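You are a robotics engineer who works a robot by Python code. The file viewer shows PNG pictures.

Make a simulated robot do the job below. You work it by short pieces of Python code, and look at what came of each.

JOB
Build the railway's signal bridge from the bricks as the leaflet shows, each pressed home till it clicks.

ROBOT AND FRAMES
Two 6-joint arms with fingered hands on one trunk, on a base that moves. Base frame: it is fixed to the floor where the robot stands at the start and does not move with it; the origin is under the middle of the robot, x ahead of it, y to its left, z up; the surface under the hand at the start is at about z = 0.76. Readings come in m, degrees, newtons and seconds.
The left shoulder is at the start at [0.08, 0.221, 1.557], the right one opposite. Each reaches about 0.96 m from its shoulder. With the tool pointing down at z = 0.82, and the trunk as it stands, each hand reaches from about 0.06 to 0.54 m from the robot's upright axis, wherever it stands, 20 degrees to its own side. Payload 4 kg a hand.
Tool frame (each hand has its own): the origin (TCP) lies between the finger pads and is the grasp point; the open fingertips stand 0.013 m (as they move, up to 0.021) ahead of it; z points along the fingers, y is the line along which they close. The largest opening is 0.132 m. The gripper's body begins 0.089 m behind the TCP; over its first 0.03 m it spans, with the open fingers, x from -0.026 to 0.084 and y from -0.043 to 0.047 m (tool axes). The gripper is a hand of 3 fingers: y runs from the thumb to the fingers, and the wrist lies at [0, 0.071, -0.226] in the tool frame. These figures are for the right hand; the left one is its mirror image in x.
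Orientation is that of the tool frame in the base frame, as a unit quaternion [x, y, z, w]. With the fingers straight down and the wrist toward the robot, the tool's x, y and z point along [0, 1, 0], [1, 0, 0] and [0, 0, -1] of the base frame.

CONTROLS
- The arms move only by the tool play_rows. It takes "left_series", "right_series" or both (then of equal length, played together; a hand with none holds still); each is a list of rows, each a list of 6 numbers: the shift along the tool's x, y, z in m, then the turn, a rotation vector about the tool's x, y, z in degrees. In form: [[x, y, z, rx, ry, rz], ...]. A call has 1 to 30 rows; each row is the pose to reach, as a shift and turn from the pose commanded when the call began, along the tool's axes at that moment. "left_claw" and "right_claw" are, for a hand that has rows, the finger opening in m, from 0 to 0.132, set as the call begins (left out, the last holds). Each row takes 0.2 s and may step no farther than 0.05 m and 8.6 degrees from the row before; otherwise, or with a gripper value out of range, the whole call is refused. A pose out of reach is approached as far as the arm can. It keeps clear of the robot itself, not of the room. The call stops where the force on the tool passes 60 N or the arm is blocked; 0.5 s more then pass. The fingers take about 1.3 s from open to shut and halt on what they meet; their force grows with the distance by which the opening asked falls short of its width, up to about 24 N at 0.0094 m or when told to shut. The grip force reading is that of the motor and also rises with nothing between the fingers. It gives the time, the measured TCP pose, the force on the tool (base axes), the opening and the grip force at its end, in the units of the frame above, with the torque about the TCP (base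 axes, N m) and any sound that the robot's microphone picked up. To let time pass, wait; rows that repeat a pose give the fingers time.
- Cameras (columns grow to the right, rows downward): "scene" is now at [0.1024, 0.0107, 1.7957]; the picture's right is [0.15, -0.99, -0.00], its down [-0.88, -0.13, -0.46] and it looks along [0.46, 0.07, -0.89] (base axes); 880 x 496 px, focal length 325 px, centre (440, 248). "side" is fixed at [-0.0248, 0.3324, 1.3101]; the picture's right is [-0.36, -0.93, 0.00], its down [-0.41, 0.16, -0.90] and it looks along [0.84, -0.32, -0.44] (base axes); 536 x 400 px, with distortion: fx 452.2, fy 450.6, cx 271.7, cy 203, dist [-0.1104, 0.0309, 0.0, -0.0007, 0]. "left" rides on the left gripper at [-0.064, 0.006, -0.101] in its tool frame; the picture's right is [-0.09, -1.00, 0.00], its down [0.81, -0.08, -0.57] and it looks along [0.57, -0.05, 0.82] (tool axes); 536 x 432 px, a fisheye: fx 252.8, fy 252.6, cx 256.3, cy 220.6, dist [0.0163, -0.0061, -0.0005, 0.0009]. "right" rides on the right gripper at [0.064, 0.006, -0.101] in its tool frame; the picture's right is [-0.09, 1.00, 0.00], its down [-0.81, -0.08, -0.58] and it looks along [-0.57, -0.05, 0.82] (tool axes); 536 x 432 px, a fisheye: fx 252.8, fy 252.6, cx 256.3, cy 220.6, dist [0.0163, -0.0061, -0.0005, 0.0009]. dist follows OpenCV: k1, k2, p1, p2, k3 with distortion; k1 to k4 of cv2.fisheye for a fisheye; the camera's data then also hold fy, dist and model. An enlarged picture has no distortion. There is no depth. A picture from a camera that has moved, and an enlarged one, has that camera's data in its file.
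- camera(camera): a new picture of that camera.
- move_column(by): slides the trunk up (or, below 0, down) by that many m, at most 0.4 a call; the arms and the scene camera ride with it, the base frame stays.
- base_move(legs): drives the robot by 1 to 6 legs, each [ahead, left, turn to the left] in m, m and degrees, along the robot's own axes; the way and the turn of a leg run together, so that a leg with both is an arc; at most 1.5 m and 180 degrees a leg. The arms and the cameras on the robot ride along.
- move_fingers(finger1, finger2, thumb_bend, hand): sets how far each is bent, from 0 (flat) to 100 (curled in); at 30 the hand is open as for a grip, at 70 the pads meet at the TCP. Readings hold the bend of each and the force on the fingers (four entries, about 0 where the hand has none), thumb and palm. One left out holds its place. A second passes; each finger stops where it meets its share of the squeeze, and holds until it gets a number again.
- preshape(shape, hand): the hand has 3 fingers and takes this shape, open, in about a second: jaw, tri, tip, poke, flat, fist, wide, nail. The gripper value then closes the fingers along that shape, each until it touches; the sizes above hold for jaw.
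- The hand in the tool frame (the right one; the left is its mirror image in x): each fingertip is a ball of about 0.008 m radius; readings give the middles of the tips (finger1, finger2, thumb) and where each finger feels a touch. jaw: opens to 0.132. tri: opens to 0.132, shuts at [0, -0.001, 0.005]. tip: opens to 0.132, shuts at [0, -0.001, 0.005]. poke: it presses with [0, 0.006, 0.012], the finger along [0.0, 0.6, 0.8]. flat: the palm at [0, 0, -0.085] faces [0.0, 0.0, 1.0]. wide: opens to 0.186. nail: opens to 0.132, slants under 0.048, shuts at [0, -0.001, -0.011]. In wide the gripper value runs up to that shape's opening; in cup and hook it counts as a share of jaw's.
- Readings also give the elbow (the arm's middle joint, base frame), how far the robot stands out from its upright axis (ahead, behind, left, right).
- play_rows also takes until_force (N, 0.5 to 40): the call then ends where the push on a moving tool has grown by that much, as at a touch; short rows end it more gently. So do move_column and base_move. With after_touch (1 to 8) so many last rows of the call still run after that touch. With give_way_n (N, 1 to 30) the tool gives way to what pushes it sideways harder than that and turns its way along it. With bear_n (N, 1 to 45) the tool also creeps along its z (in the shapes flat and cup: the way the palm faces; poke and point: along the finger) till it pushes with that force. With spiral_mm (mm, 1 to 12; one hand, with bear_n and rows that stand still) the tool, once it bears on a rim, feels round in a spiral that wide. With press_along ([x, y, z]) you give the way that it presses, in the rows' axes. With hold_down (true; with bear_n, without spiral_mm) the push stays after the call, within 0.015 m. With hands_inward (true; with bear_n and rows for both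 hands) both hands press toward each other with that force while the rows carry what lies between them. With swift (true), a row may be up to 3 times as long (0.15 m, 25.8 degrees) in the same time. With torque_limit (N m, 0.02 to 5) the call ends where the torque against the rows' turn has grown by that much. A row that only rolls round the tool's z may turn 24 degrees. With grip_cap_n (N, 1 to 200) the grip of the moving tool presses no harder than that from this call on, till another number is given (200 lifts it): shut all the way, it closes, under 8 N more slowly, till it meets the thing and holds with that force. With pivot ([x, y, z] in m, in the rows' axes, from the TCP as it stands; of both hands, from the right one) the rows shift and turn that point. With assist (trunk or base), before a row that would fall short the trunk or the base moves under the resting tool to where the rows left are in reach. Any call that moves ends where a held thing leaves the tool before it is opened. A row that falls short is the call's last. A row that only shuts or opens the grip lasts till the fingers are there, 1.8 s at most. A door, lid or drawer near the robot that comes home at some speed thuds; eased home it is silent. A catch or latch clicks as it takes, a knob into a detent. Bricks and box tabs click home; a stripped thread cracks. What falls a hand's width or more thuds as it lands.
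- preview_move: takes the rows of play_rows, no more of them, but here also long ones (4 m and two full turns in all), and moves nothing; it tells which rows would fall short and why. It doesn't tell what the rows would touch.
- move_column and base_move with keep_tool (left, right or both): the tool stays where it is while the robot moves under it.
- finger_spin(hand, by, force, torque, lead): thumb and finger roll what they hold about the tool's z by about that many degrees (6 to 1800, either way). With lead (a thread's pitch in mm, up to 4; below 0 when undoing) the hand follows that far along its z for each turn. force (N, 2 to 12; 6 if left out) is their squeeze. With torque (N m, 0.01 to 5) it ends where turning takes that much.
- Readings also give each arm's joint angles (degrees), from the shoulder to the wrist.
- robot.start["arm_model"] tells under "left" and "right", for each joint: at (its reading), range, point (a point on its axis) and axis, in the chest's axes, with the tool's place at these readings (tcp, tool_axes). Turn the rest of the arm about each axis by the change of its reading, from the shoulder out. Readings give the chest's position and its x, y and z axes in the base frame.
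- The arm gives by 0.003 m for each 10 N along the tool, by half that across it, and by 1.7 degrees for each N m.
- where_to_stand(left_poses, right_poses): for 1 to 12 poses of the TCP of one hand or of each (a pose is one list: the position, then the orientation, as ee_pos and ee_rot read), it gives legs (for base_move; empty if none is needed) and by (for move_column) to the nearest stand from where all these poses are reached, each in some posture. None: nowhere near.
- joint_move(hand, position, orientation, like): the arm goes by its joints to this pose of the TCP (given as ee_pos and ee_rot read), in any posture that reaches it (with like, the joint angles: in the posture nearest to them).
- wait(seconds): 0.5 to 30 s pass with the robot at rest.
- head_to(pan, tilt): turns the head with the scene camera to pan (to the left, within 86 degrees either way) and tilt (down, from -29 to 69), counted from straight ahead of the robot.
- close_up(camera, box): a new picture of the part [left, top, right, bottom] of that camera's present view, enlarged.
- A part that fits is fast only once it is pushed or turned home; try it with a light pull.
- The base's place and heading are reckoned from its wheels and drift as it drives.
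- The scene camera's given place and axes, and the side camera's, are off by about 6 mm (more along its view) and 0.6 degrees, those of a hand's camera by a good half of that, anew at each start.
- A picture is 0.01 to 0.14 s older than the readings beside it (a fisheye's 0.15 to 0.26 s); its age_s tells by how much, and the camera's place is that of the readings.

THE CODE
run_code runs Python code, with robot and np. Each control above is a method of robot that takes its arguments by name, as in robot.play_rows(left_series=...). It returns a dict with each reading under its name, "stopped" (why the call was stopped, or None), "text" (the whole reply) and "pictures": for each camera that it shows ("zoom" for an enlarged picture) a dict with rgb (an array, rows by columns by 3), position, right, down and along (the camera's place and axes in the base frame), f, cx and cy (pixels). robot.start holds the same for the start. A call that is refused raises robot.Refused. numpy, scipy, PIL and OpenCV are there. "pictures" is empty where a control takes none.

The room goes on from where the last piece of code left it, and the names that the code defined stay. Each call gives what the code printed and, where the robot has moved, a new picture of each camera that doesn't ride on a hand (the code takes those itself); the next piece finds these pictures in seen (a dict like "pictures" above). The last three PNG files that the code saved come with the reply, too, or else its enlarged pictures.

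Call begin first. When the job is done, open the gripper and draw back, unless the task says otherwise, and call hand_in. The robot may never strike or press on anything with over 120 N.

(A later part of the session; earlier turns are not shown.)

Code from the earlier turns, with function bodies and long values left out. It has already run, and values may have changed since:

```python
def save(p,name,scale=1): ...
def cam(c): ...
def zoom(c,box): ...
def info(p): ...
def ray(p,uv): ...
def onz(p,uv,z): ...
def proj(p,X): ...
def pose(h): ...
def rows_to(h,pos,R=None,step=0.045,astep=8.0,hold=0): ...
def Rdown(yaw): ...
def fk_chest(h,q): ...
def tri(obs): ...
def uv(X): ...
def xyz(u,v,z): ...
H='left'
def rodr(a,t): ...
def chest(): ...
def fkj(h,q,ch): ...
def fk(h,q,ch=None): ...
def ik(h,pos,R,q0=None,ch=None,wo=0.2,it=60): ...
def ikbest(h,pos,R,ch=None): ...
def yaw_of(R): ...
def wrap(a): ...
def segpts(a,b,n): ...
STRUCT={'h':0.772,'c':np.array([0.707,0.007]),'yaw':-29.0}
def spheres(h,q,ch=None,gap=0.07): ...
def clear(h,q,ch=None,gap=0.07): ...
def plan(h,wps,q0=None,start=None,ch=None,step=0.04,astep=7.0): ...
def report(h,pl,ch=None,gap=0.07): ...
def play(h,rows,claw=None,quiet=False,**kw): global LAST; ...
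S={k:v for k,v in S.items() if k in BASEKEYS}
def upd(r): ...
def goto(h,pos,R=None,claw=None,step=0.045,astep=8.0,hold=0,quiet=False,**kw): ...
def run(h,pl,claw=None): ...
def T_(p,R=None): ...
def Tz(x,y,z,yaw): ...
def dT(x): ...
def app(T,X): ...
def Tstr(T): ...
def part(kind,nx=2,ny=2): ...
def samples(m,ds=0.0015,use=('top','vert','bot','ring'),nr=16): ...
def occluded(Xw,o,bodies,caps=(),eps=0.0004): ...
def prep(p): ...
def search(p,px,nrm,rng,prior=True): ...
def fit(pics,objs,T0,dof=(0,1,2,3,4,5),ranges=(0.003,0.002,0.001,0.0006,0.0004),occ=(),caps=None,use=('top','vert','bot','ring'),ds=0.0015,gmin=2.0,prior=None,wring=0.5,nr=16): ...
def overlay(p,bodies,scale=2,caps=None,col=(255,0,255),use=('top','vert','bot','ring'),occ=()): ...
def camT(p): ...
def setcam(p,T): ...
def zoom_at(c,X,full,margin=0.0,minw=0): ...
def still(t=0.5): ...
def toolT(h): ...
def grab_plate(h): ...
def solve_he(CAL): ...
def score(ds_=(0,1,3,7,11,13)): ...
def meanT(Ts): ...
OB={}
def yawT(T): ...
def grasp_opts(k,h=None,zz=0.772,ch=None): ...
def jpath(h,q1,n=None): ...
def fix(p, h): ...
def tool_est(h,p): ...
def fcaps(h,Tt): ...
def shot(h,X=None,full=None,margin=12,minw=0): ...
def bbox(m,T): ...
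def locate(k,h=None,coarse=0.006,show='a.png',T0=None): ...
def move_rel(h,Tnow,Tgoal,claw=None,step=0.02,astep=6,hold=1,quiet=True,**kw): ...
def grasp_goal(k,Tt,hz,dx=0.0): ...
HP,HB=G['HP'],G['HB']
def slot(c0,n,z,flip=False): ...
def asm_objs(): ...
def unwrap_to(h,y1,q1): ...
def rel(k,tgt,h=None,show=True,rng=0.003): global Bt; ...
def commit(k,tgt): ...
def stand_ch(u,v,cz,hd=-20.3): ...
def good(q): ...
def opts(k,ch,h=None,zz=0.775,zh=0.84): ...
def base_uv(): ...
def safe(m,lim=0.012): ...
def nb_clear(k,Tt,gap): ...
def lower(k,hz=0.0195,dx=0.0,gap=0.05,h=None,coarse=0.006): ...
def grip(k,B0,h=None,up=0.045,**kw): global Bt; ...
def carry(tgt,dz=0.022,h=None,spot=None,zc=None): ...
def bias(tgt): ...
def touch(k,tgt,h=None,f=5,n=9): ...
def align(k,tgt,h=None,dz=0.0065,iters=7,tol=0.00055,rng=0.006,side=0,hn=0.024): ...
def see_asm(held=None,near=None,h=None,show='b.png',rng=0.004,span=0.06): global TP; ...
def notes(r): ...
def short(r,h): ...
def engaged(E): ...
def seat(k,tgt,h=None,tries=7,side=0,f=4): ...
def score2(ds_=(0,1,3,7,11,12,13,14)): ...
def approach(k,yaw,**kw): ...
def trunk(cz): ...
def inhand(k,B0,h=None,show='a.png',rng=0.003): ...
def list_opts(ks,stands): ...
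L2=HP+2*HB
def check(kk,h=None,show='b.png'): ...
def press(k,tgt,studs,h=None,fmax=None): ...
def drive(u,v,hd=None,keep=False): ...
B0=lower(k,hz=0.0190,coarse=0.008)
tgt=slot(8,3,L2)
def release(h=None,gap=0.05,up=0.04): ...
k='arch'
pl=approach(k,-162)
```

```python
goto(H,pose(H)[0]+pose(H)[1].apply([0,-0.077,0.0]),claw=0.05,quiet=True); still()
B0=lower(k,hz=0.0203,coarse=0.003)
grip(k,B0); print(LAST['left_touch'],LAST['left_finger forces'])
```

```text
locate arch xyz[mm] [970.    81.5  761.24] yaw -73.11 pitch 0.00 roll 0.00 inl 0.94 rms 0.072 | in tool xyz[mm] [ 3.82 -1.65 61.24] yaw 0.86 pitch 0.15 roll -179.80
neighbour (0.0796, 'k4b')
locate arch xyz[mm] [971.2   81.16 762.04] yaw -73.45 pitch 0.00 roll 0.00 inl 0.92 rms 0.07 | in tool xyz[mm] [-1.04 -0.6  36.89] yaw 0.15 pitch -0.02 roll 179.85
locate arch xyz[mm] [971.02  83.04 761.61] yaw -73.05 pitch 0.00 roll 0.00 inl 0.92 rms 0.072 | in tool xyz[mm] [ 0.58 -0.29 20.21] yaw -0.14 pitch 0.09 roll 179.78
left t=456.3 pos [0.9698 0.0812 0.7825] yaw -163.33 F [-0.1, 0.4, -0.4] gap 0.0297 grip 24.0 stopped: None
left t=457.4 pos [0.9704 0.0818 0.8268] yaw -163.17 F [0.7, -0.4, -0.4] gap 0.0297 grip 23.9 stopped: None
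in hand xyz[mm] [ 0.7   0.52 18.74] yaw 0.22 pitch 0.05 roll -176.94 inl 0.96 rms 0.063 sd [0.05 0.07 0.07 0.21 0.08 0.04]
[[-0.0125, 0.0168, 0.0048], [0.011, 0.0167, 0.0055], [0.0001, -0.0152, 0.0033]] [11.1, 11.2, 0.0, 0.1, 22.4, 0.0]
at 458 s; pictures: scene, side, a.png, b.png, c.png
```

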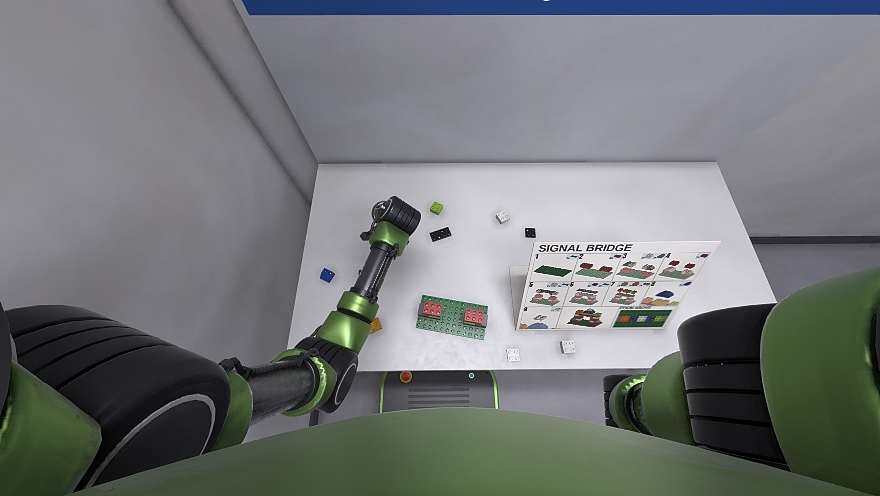

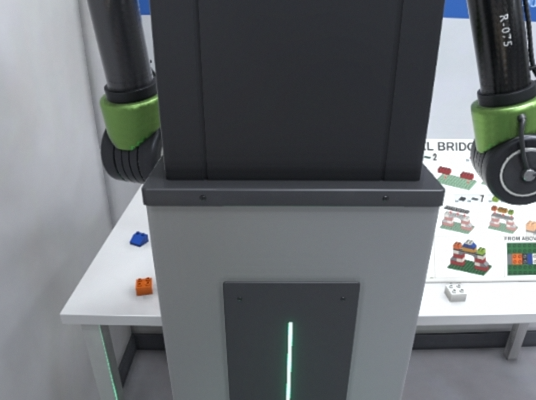

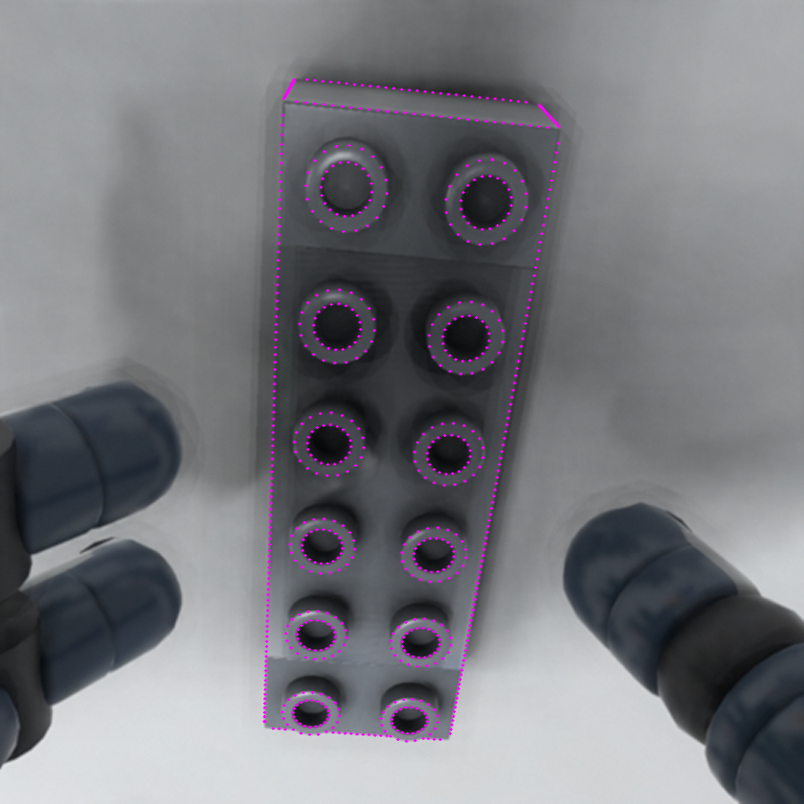

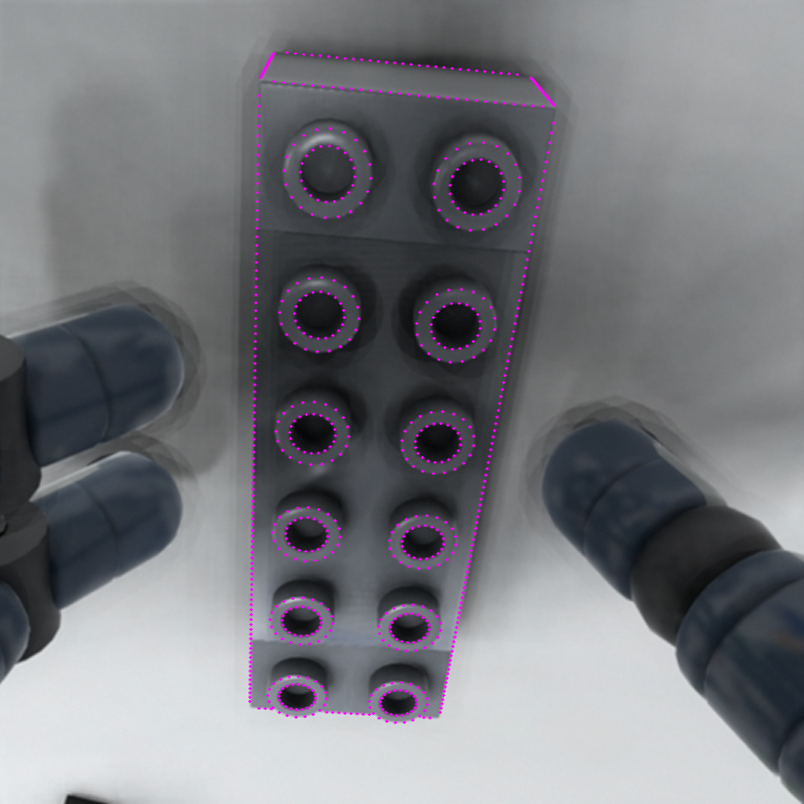

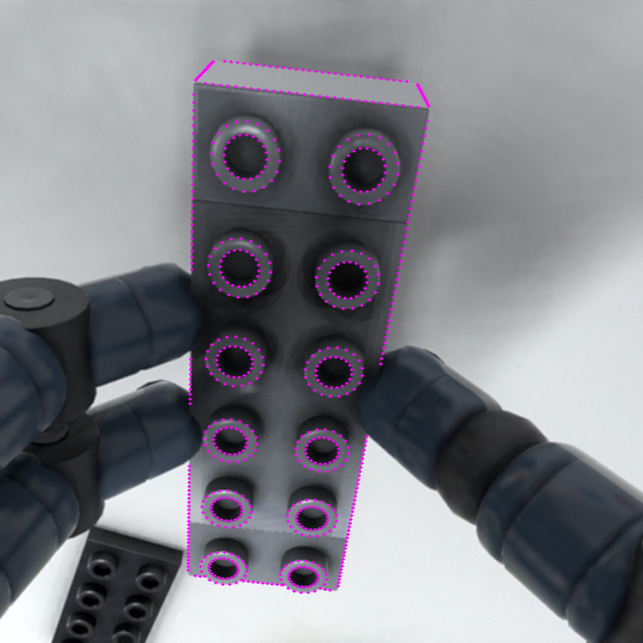

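```python
L3=HP+3*HB
tgt=slot(3,6,L3)
pl=carry(tgt); run(H,pl); still()
E=align(k,tgt,tol=0.001,iters=4)
ok=seat(k,tgt); print(ok)
```

```text
plan n=9 tilt 0 dqmax 7 end err 0.0000 q [-60, -15, 0, 114, -30, -73, -129] {'leaf': (0.144, 'wrist'), 'wall': (0.215, 'upper'), 'back': (0.258, 'wrist'), 'struct': (0.04, 'finger'), 'table': (0.081, 'finger')}
dyaw -48 safe True
left t=460.7 pos [ 0.7085 -0.0019  0.8652] yaw 148.82 F [0.6, -0.2, -0.1] gap 0.0297 grip 24.0 stopped: None
held vs slot xyz[mm] [ 2.16  0.14 21.21] yaw -0.19 pitch 0.38 roll -0.79 | in hand [ 0.61  0.21 18.84] inl 0.95 0.73
held vs slot xyz[mm] [ 0.02 -1.06  9.9 ] yaw -0.19 pitch 0.02 roll -0.20 | in hand [ 0.6   0.23 18.83] inl 0.95 0.74
held vs slot xyz[mm] [0.77 0.65 7.57] yaw -0.18 pitch 0.10 roll -0.26 | in hand [ 0.61  0.21 18.85] inl 0.94 0.73
held vs slot xyz[mm] [0.78 0.65 7.57] yaw -0.18 pitch 0.10 roll -0.26 | in hand [ 0.61  0.22 18.85] inl 0.94 0.73
left t=466.4 pos [ 0.7086 -0.0021  0.8472] yaw 148.96 F [0.5, 0.7, 1.6] gap 0.029 grip 24.5 stopped: stopped in row 11 (force)
held vs slot xyz[mm] [ 0.17 -0.21  3.48] yaw 0.13 pitch -0.18 roll -2.50 | in hand [ 0.66  0.03 18.91] inl 0.95 0.72
True
at 467 s; pictures: scene, side, a.png, b.png
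```

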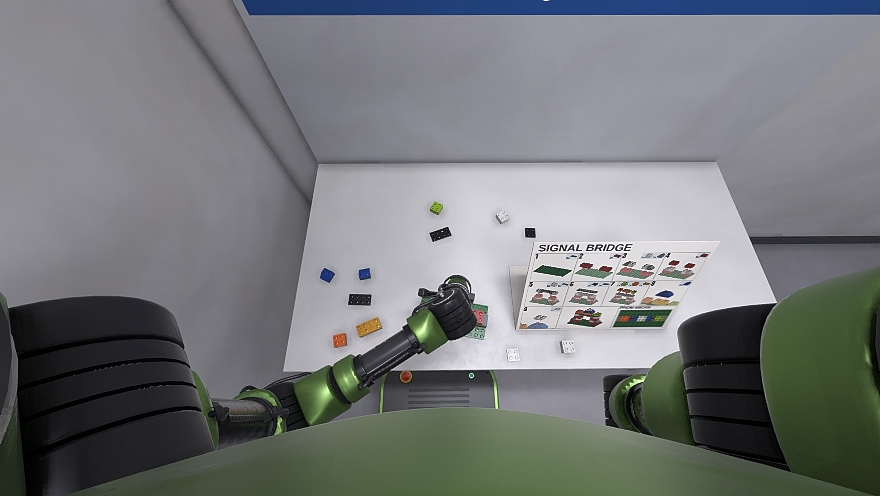

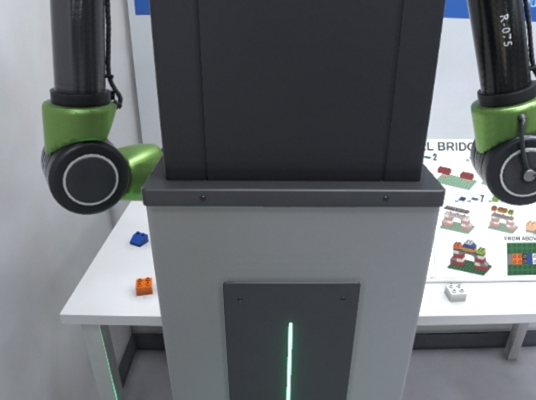

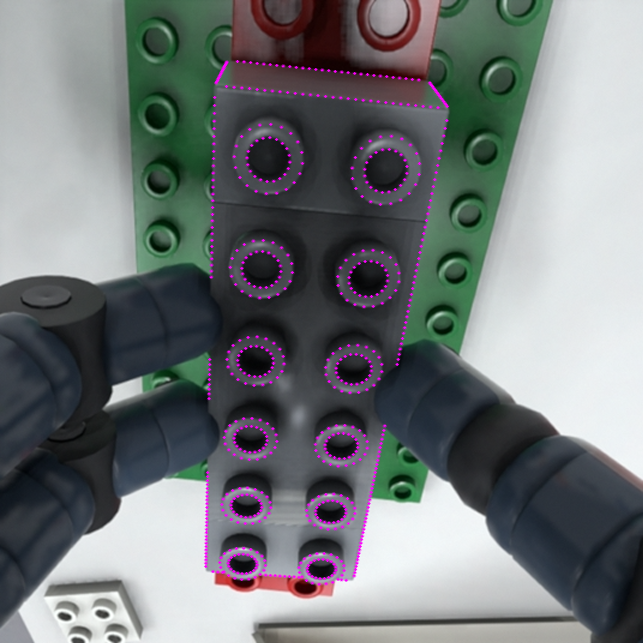

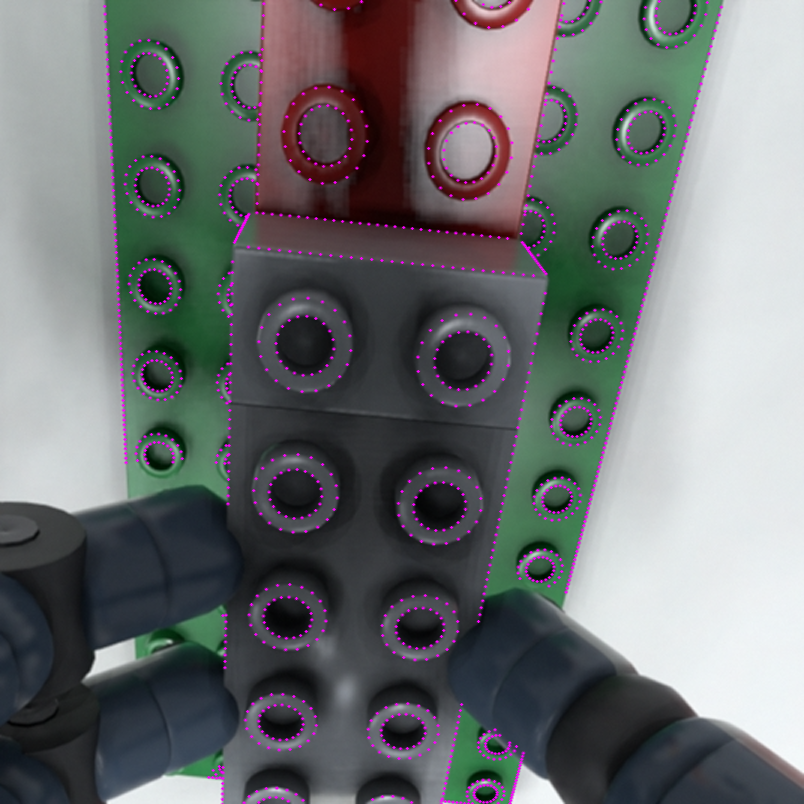

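```python
c,E=press(k,tgt,4)
```

```text
left t=468.7 pos [ 0.7086 -0.0001  0.8442] yaw 148.71 F [-1.1, 1.1, 10.2] gap 0.0293 grip 24.2 stopped: None
held vs slot xyz[mm] [ 0.33 -0.26  0.89] yaw 0.13 pitch -0.06 roll -2.62 | in hand [ 0.65  0.35 18.01] inl 0.93 0.73
   F 9.5
left t=470.0 pos [ 0.7077 -0.0009  0.8433] yaw 148.81 F [0.4, 1.6, 13.2] gap 0.029 grip 24.2 stopped: None
held vs slot xyz[mm] [ 0.3  -0.29  0.36] yaw 0.15 pitch -0.24 roll -0.72 | in hand [ 0.45 -0.   17.29] inl 0.93 0.72
   F 12.9
left t=471.4 pos [ 0.7079 -0.0004  0.8429] yaw 148.71 F [-0.1, 1.8, 14.2] gap 0.0291 grip 24.2 stopped: None
   >> heard: click
CLICK [0.5, 0.7, 13.2]
held vs slot xyz[mm] [ 0.35 -0.22  0.07] yaw 0.13 pitch -0.14 roll 0.11 | in hand [ 0.51 -0.24 16.79] inl 0.93 0.73
at 472 s; pictures: scene, side, a.png, b.png
```

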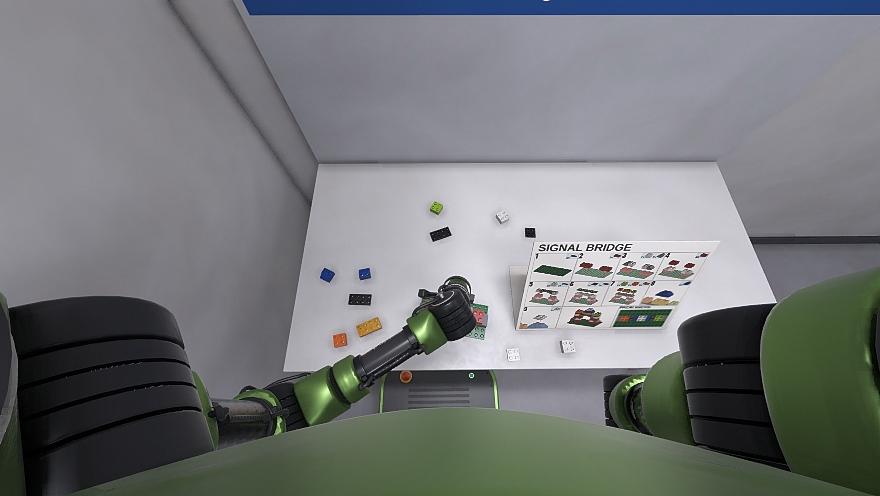

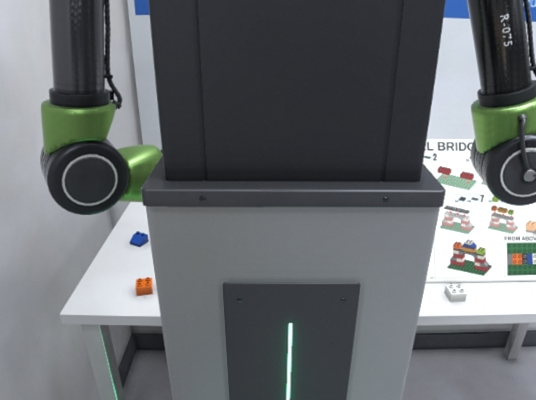

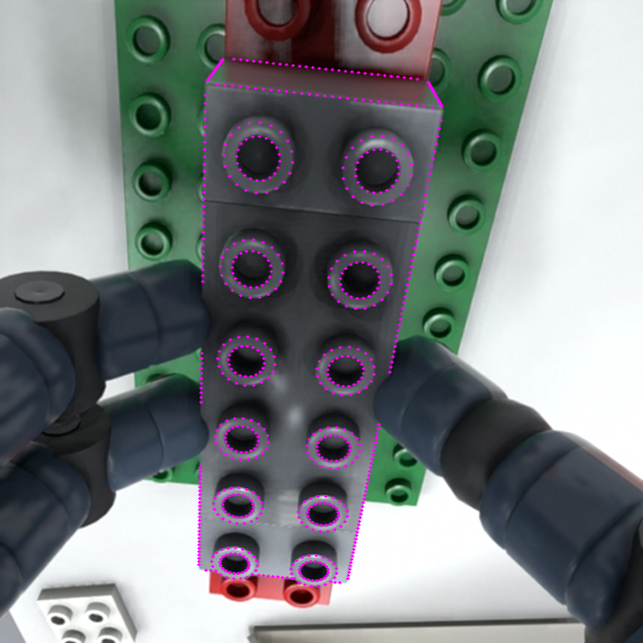

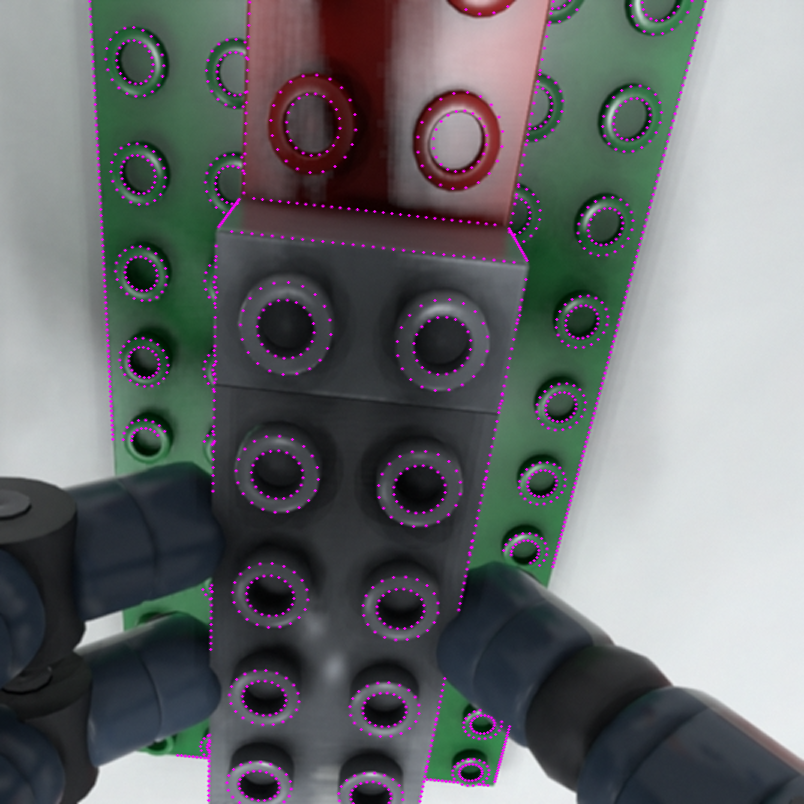

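```python
release(up=0.05); commit(k,tgt)
def turn_to(yaw,j6sign,spot=(0.83,0.36),zc=None,h=None):
    h=h or H; p0,R=pose(h); zc=zc or max(0.86,STRUCT['h']+0.04); sp=xyz(spot[0],spot[1],zc)
    q1=[q for q in ikbest(h,sp,Rdown(yaw)) if q[6]*j6sign>0][0]; dy=unwrap_to(h,yaw,q1)
    pl=plan(h,[(np.r_[p0[:2],max(zc,p0[2])],0),(sp,dy*0.1),(sp,dy*0.9)]); m=report(h,pl,gap=0.05)
    if not safe(m,0.008): raise RuntimeError('unsafe')
    run(h,pl); still()
turn_to(90,+1)
drive(0.41,0.27,keep=True); trunk(1.38)
k='w2'; pl=approach(k,98,zc=0.86); run(H,pl,claw=0.05); still()
B0=lower(k,hz=0.0185,dx=-0.001,coarse=0.008)
```

```text
plan n=45 tilt 29 dqmax 9 end err 0.0000 q [-14, -2, 0, 102, 33, -78, 123] {'leaf': (0.147, 'wrist'), 'wall': (0.215, 'upper'), 'back': (0.26, 'fore'), 'struct': (0.027, 'finger'), 'table': (0.096, 'finger')}
left t=490.2 pos [0.9045 0.0383 0.8871] yaw 89.89 F [-0.1, 0.7, 0.1] gap 0.0493 grip 0.1 stopped: None
base [0.407  0.2699] -20.4 None hand [0.8296 0.3601 0.8879]
chest [0.4762, 0.1034, 1.3788] hand [0.9031 0.0395 0.8882] right [ 0.2964 -0.6028  0.9709] None
plan n=10 tilt 0 dqmax 11 end err 0.0000 q [-36, 34, 0, 56, 20, -54, 148] {'leaf': (0.098, 'fore'), 'wall': (0.287, 'upper'), 'back': (0.12, 'cam'), 'struct': (0.114, 'finger'), 'table': (0.047, 'finger')}
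dyaw 8 safe True
left t=497.8 pos [ 0.9536 -0.2679  0.8225] yaw 98.02 F [-0.5, 0.6, -0.3] gap 0.0493 grip 0.1 stopped: None
locate w2 xyz[mm] [ 943.68 -268.03  760.66] yaw -172.49 pitch 0.00 roll 0.00 inl 0.96 rms 0.091 | in tool xyz[mm] [10.    1.05 61.34] yaw 0.56 pitch 0.09 roll 179.80
neighbour (0.0484, 'k2')
locate w2 xyz[mm] [ 943.42 -269.16  761.02] yaw -172.43 pitch 0.00 roll 0.00 inl 0.95 rms 0.117 | in tool xyz[mm] [ 2.12 -0.43 38.12] yaw 0.07 pitch 0.12 roll -179.94
locate w2 xyz[mm] [ 944.91 -268.51  761.28] yaw -172.71 pitch 0.00 roll 0.00 inl 0.95 rms 0.116 | in tool xyz[mm] [ 1.32  2.18 17.9 ] yaw 0.33 pitch 0.01 roll -179.99
locate w2 xyz[mm] [ 944.96 -268.99  761.44] yaw -172.70 pitch 0.00 roll 0.00 inl 0.97 rms 0.122 | in tool xyz[mm] [ 0.43 -0.66 17.9 ] yaw -0.18 pitch 0.03 roll -179.91
at 503 s; pictures: scene, side, a.png, b.png
```

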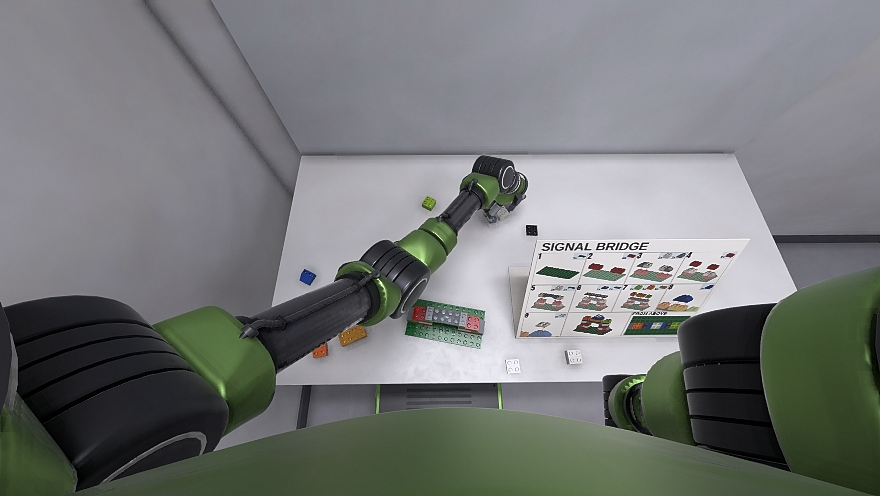

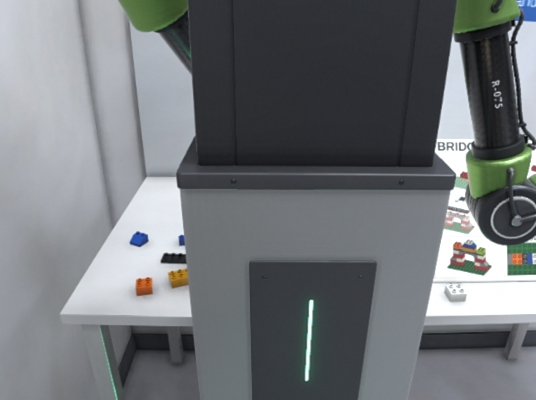

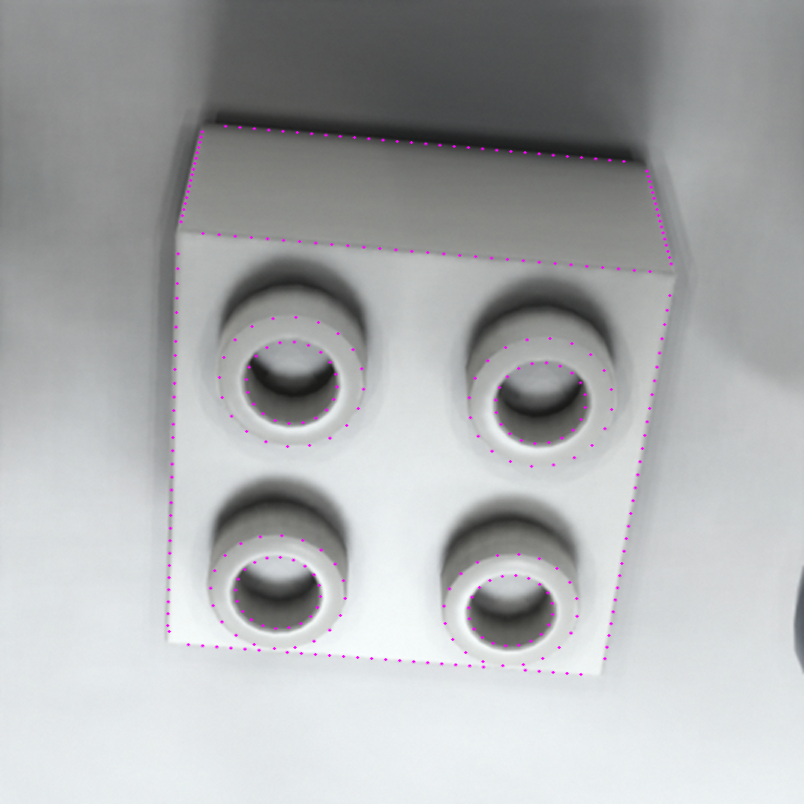

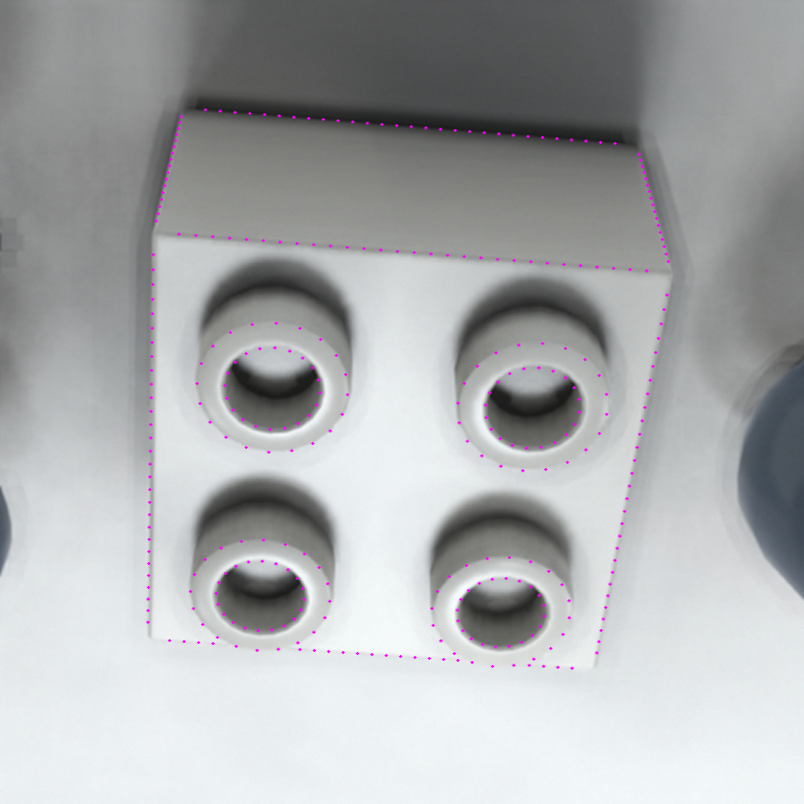

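```python
grip(k,B0)
pl=plan(H,[(xyz(0.90,0.28,0.88),-5),(xyz(0.83,0.36,0.89),-3)]); report(H,pl); run(H,pl); still()
trunk(1.50); drive(0.35,0.29,keep=True)
turn_to(165,-1,zc=0.89)
tgt=slot(1,2,L3)
pl=carry(T_([-0.002,0,0])@tgt,dz=0.034); run(H,pl); still()
E=align(k,tgt,side=-1,tol=0.001,iters=5)
if seat(k,tgt,side=-1): c,E=press(k,tgt,4)
```

```text
left t=504.7 pos [ 0.9441 -0.2684  0.7794] yaw 97.11 F [-0.1, 0.4, -0.2] gap 0.0283 grip 23.8 stopped: None
left t=505.8 pos [ 0.9433 -0.2687  0.8243] yaw 97.11 F [0.2, 0.4, 1.0] gap 0.0284 grip 23.9 stopped: None
in hand xyz[mm] [ 0.53  2.07 16.61] yaw 0.03 pitch 0.77 roll -177.28 inl 0.94 rms 0.073 sd [0.13 0.13 0.19 0.36 0.22 0.23]
plan n=9 tilt 0 dqmax 9 end err 0.0000 q [-11, -5, 0, 120, 34, -92, 129] {'leaf': (0.109, 'fore'), 'wall': (0.289, 'upper'), 'back': (0.142, 'cam'), 'struct': (0.116, 'finger'), 'table': (0.058, 'finger')}
left t=509.0 pos [0.9029 0.0361 0.8942] yaw 89.20 F [0.2, 0.2, -0.7] gap 0.0286 grip 24.1 stopped: None
chest [0.4746, 0.1022, 1.4993] hand [0.9032 0.0371 0.894 ] right [ 0.2962 -0.6022  1.0912] None
base [0.3478 0.2875] -20.4 None hand [0.8299 0.359  0.8931]
plan n=43 tilt 23 dqmax 9 end err 0.0000 q [-26, -2, 0, 96, -22, -61, -144] {'leaf': (0.173, 'fore'), 'wall': (0.267, 'upper'), 'back': (0.252, 'fore'), 'struct': (0.093, 'finger'), 'table': (0.1, 'finger')}
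left t=526.8 pos [0.9055 0.0418 0.8895] yaw 164.89 F [-0.7, -0.1, 0.7] gap 0.0278 grip 23.7 stopped: None
plan n=6 tilt 0 dqmax 5 end err 0.0000 q [-45, -20, 0, 115, -23, -63, -142] {'leaf': (0.203, 'wrist'), 'wall': (0.205, 'upper'), 'back': (0.304, 'finger'), 'struct': (0.04, 'finger'), 'table': (0.128, 'finger')}
dyaw -16 safe True
left t=529.3 pos [0.743  0.0552 0.8767] yaw 148.34 F [-0.5, 0.0, -0.2] gap 0.0278 grip 24.3 stopped: None
held vs slot xyz[mm] [-2.63 -2.66 34.55] yaw -0.02 pitch 0.98 roll -3.60 | in hand [ 0.19  1.35 16.78] inl 0.97 0.76
held vs slot xyz[mm] [-0.85  1.04 27.67] yaw 0.04 pitch -0.11 roll 0.20 | in hand [ 0.16  1.37 16.75] inl 0.98 0.72
held vs slot xyz[mm] [-0.83 -0.76  9.05] yaw 0.04 pitch -0.12 roll 0.13 | in hand [ 0.15  1.39 16.75] inl 0.97 0.7
held vs slot xyz[mm] [-1.21  0.58  5.71] yaw 0.03 pitch -0.11 roll 0.15 | in hand [ 0.15  1.4  16.75] inl 0.97 0.7
held vs slot xyz[mm] [ 0.63 -0.3   6.29] yaw 0.07 pitch -0.14 roll 0.20 | in hand [ 0.13  1.4  16.73] inl 0.97 0.69
held vs slot xyz[mm] [ 0.63 -0.29  6.28] yaw 0.07 pitch -0.13 roll 0.22 | in hand [ 0.14  1.39 16.73] inl 0.97 0.68
left t=537.7 pos [0.7422 0.0538 0.8465] yaw 148.41 F [-1.2, 0.9, 2.3] gap 0.0281 grip 23.8 stopped: stopped in row 10 (force)
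held vs slot xyz[mm] [-0.73  0.46  4.11] yaw 0.12 pitch -0.50 roll 0.26 | in hand [ 0.26  1.47 16.61] inl 0.98 0.71
left t=540.6 pos [0.7427 0.0513 0.8461] yaw 148.41 F [-1.0, -0.4, 1.3] gap 0.028 grip 24.4 stopped: stopped in row 6 (force)
held vs slot xyz[mm] [ 0.25 -0.23  2.97] yaw -0.04 pitch -0.52 roll 1.86 | in hand [ 0.25  1.55 16.65] inl 0.98 0.69
left t=543.0 pos [0.7429 0.0526 0.8427] yaw 148.57 F [0.4, 2.3, 10.7] gap 0.0287 grip 23.8 stopped: None
held vs slot xyz[mm] [0.33 0.02 0.43] yaw -0.08 pitch -0.13 roll 1.97 | in hand [ 0.1   1.71 15.98] inl 0.98 0.74
   F 11.4
left t=544.3 pos [0.7429 0.0526 0.8426] yaw 148.57 F [0.5, 0.7, 12.5] gap 0.0288 grip 24.2 stopped: None
held vs slot xyz[mm] [ 0.39 -0.01  0.25] yaw -0.07 pitch -0.16 roll 1.69 | in hand [ 0.19  1.72 15.97] inl 0.98 0.73
   F 11.9
left t=545.6 pos [0.7424 0.0517 0.8405] yaw 148.57 F [1.5, 2.9, 17.5] gap 0.0293 grip 23.8 stopped: None
   >> heard: click
CLICK [1.4, 3.0, 16.3]
held vs slot xyz[mm] [ 0.38 -0.06 -0.09] yaw -0.15 pitch -0.30 roll 0.53 | in hand [ 0.11  1.71 15.56] inl 0.99 0.74
at 546 s; pictures: scene, side, c.png, a.png, b.png
```

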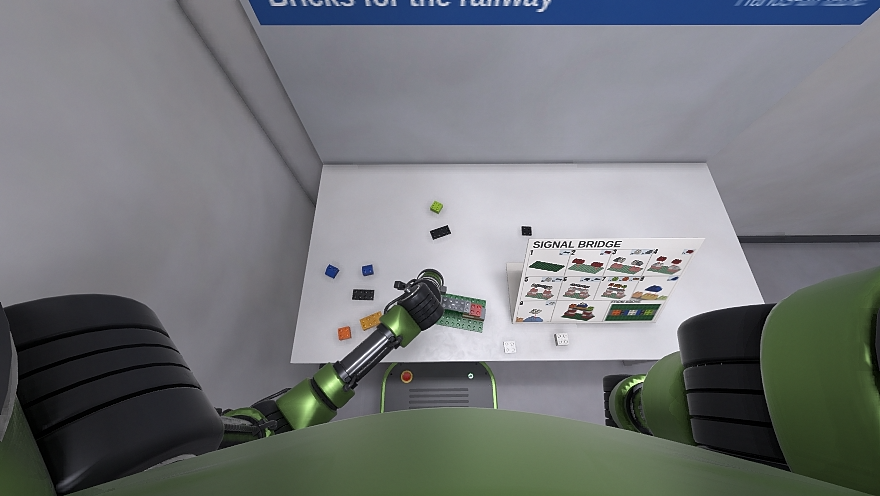

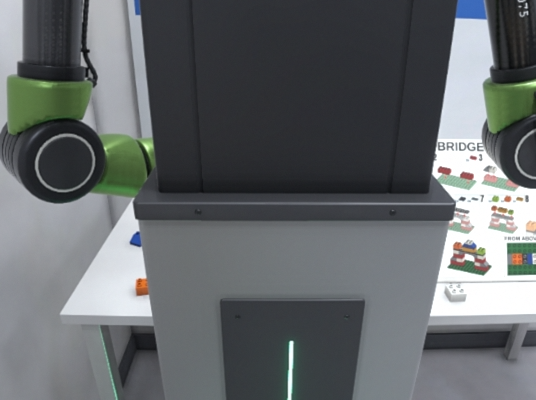

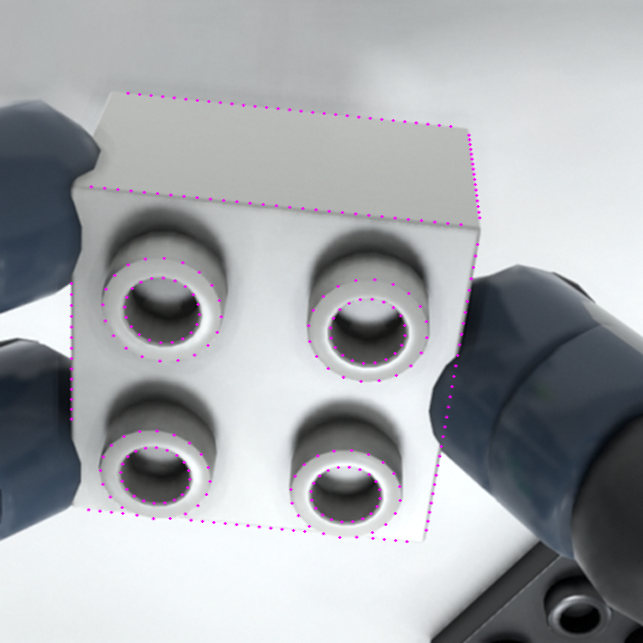

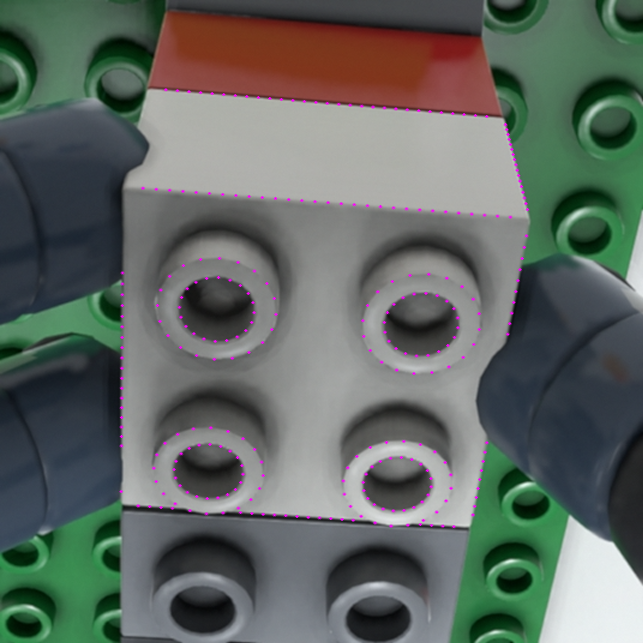

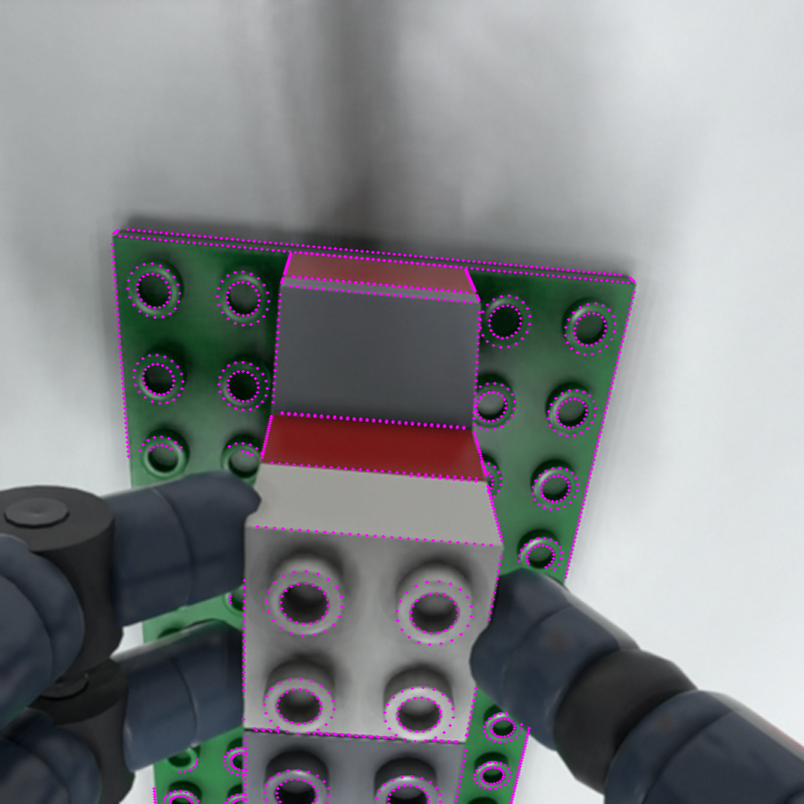

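```python
release(up=0.05); commit(k,tgt)
list_opts(['w4','wp'],[(0.27,0.1,1.50),(0.22,0.05,1.50),(0.2,-0.1,1.5),(0.2,-0.2,1.55),(0.25,0.2,1.48)])
```

```text
stand 0.27 0.10 1.500
    w4 ['y72 j6 130 p-43 e69 m0.017']
    wp ['y74 j6 115 p-52 e89 m0.038', 'y164 j6 -101 p-62 e87 m0.025']
stand 0.22 0.05 1.500
    w4 ['y72 j6 118 p-49 e70 m0.017']
    wp ['y74 j6 102 p-61 e86 m0.038', 'y164 j6 -114 p-52 e88 m0.025']
stand 0.20 -0.10 1.500
    w4 ['y72 j6 99 p-64 e81 m0.017']
    wp ['y74 j6 78 p-80 e86 m0.038', 'y164 j6 -155 p-35 e94 m0.025', 'y-106 j6 -62 p-94 e83 m0.041']
stand 0.20 -0.20 1.550
    w4 ['y72 j6 78 p-68 e71 m0.017', 'y-108 j6 -52 p-88 e63 m0.021']
    wp ['y74 j6 59 p-85 e69 m0.038', 'y-106 j6 -70 p-75 e73 m0.041']
stand 0.25 0.20 1.480
    w4 ['y72 j6 134 p-39 e50 m0.017']
    wp ['y74 j6 129 p-49 e81 m0.038', 'y164 j6 -99 p-67 e76 m0.025']
at 552 s; pictures: scene, side
```

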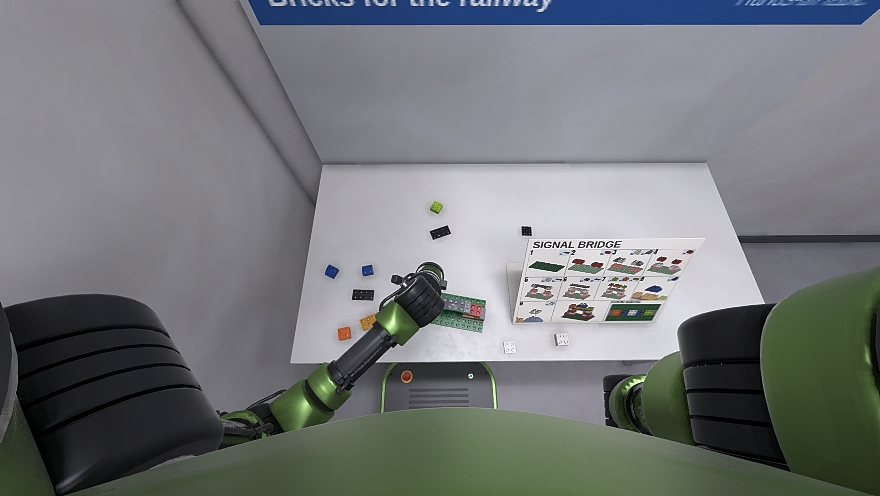

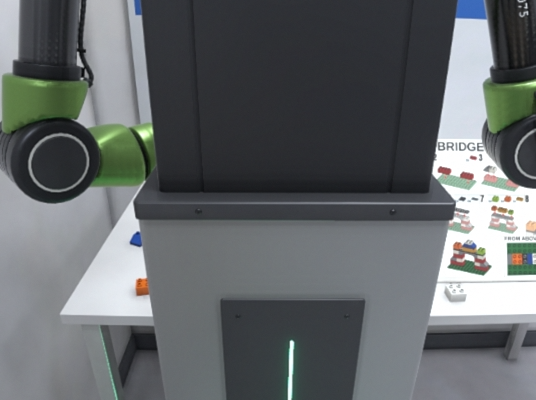

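```python
turn_to(72,+1,spot=(0.80,0.38),zc=0.895)
goto(H,xyz(0.70,0.30,0.905),quiet=True); still()
drive(0.24,0.12,keep=True); trunk(1.48)
k='w4'; n=np.round(wrap(72+90-yawT(OB[k]))/90); OB[k]=OB[k]@Tz(0,0,0,n*90)
y1=yawT(OB[k])-90; w=uv(OB[k][:3,3]); print(y1,w)
pl=plan(H,[(xyz(0.55,0.16,0.90),wrap(y1-yaw_of(pose(H)[1]))),(xyz(w[0]-0.02,w[1],0.85),0),(xyz(w[0]-0.01,w[1],0.825),0)]); m=report(H,pl,gap=0.05)
if safe(m):
    run(H,pl,claw=0.05); still(); T,z,inf=locate(k,coarse=0.008); f=shot(H); save(f,'b.png',2); print(uv(OB[k][:3,3]))
    save(zoom('scene',[430,200,560,330]),'c.png',1.2)
```

```text
plan n=43 tilt 25 dqmax 9 end err 0.0000 q [-10, 0, 0, 96, 39, -87, 103] {'leaf': (0.19, 'fore'), 'wall': (0.204, 'upper'), 'back': (0.286, 'fore'), 'struct': (0.032, 'finger'), 'table': (0.104, 'finger')}
left t=563.3 pos [0.8823 0.0696 0.8948] yaw 72.17 F [0.1, 0.8, 0.1] gap 0.0494 grip 0.0 stopped: None
base [0.2439 0.1162] -20.0 None hand [0.701  0.3026 0.9054]
chest [0.2684, 0.0206, 1.4803] hand [0.7627 0.0317 0.9053] right [ 0.095  -0.6877  1.0736] None
72.41302832108713 [ 0.5814 -0.0618  0.7605]
plan n=13 tilt 0 dqmax 7 end err 0.0000 q [-54, 6, 0, 80, 27, -54, 136] {'leaf': (0.052, 'cam'), 'wall': (0.4, 'upper'), 'back': (0.421, 'cam'), 'struct': (0.04, 'finger'), 'table': (0.05, 'finger')}
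left t=575.5 pos [ 0.512  -0.263   0.8227] yaw 72.51 F [-0.5, -0.7, -0.5] gap 0.0494 grip 0.1 stopped: None
locate w4 xyz[mm] [ 518.17 -261.24  759.83] yaw 161.80 pitch 0.00 roll 0.00 inl 0.98 rms 0.079 | in tool xyz[mm] [-6.66  4.64 61.49] yaw 0.79 pitch 0.17 roll 179.92
[ 0.5774 -0.0582  0.7598]
at 576 s; pictures: scene, side, a.png, b.png, c.png
```

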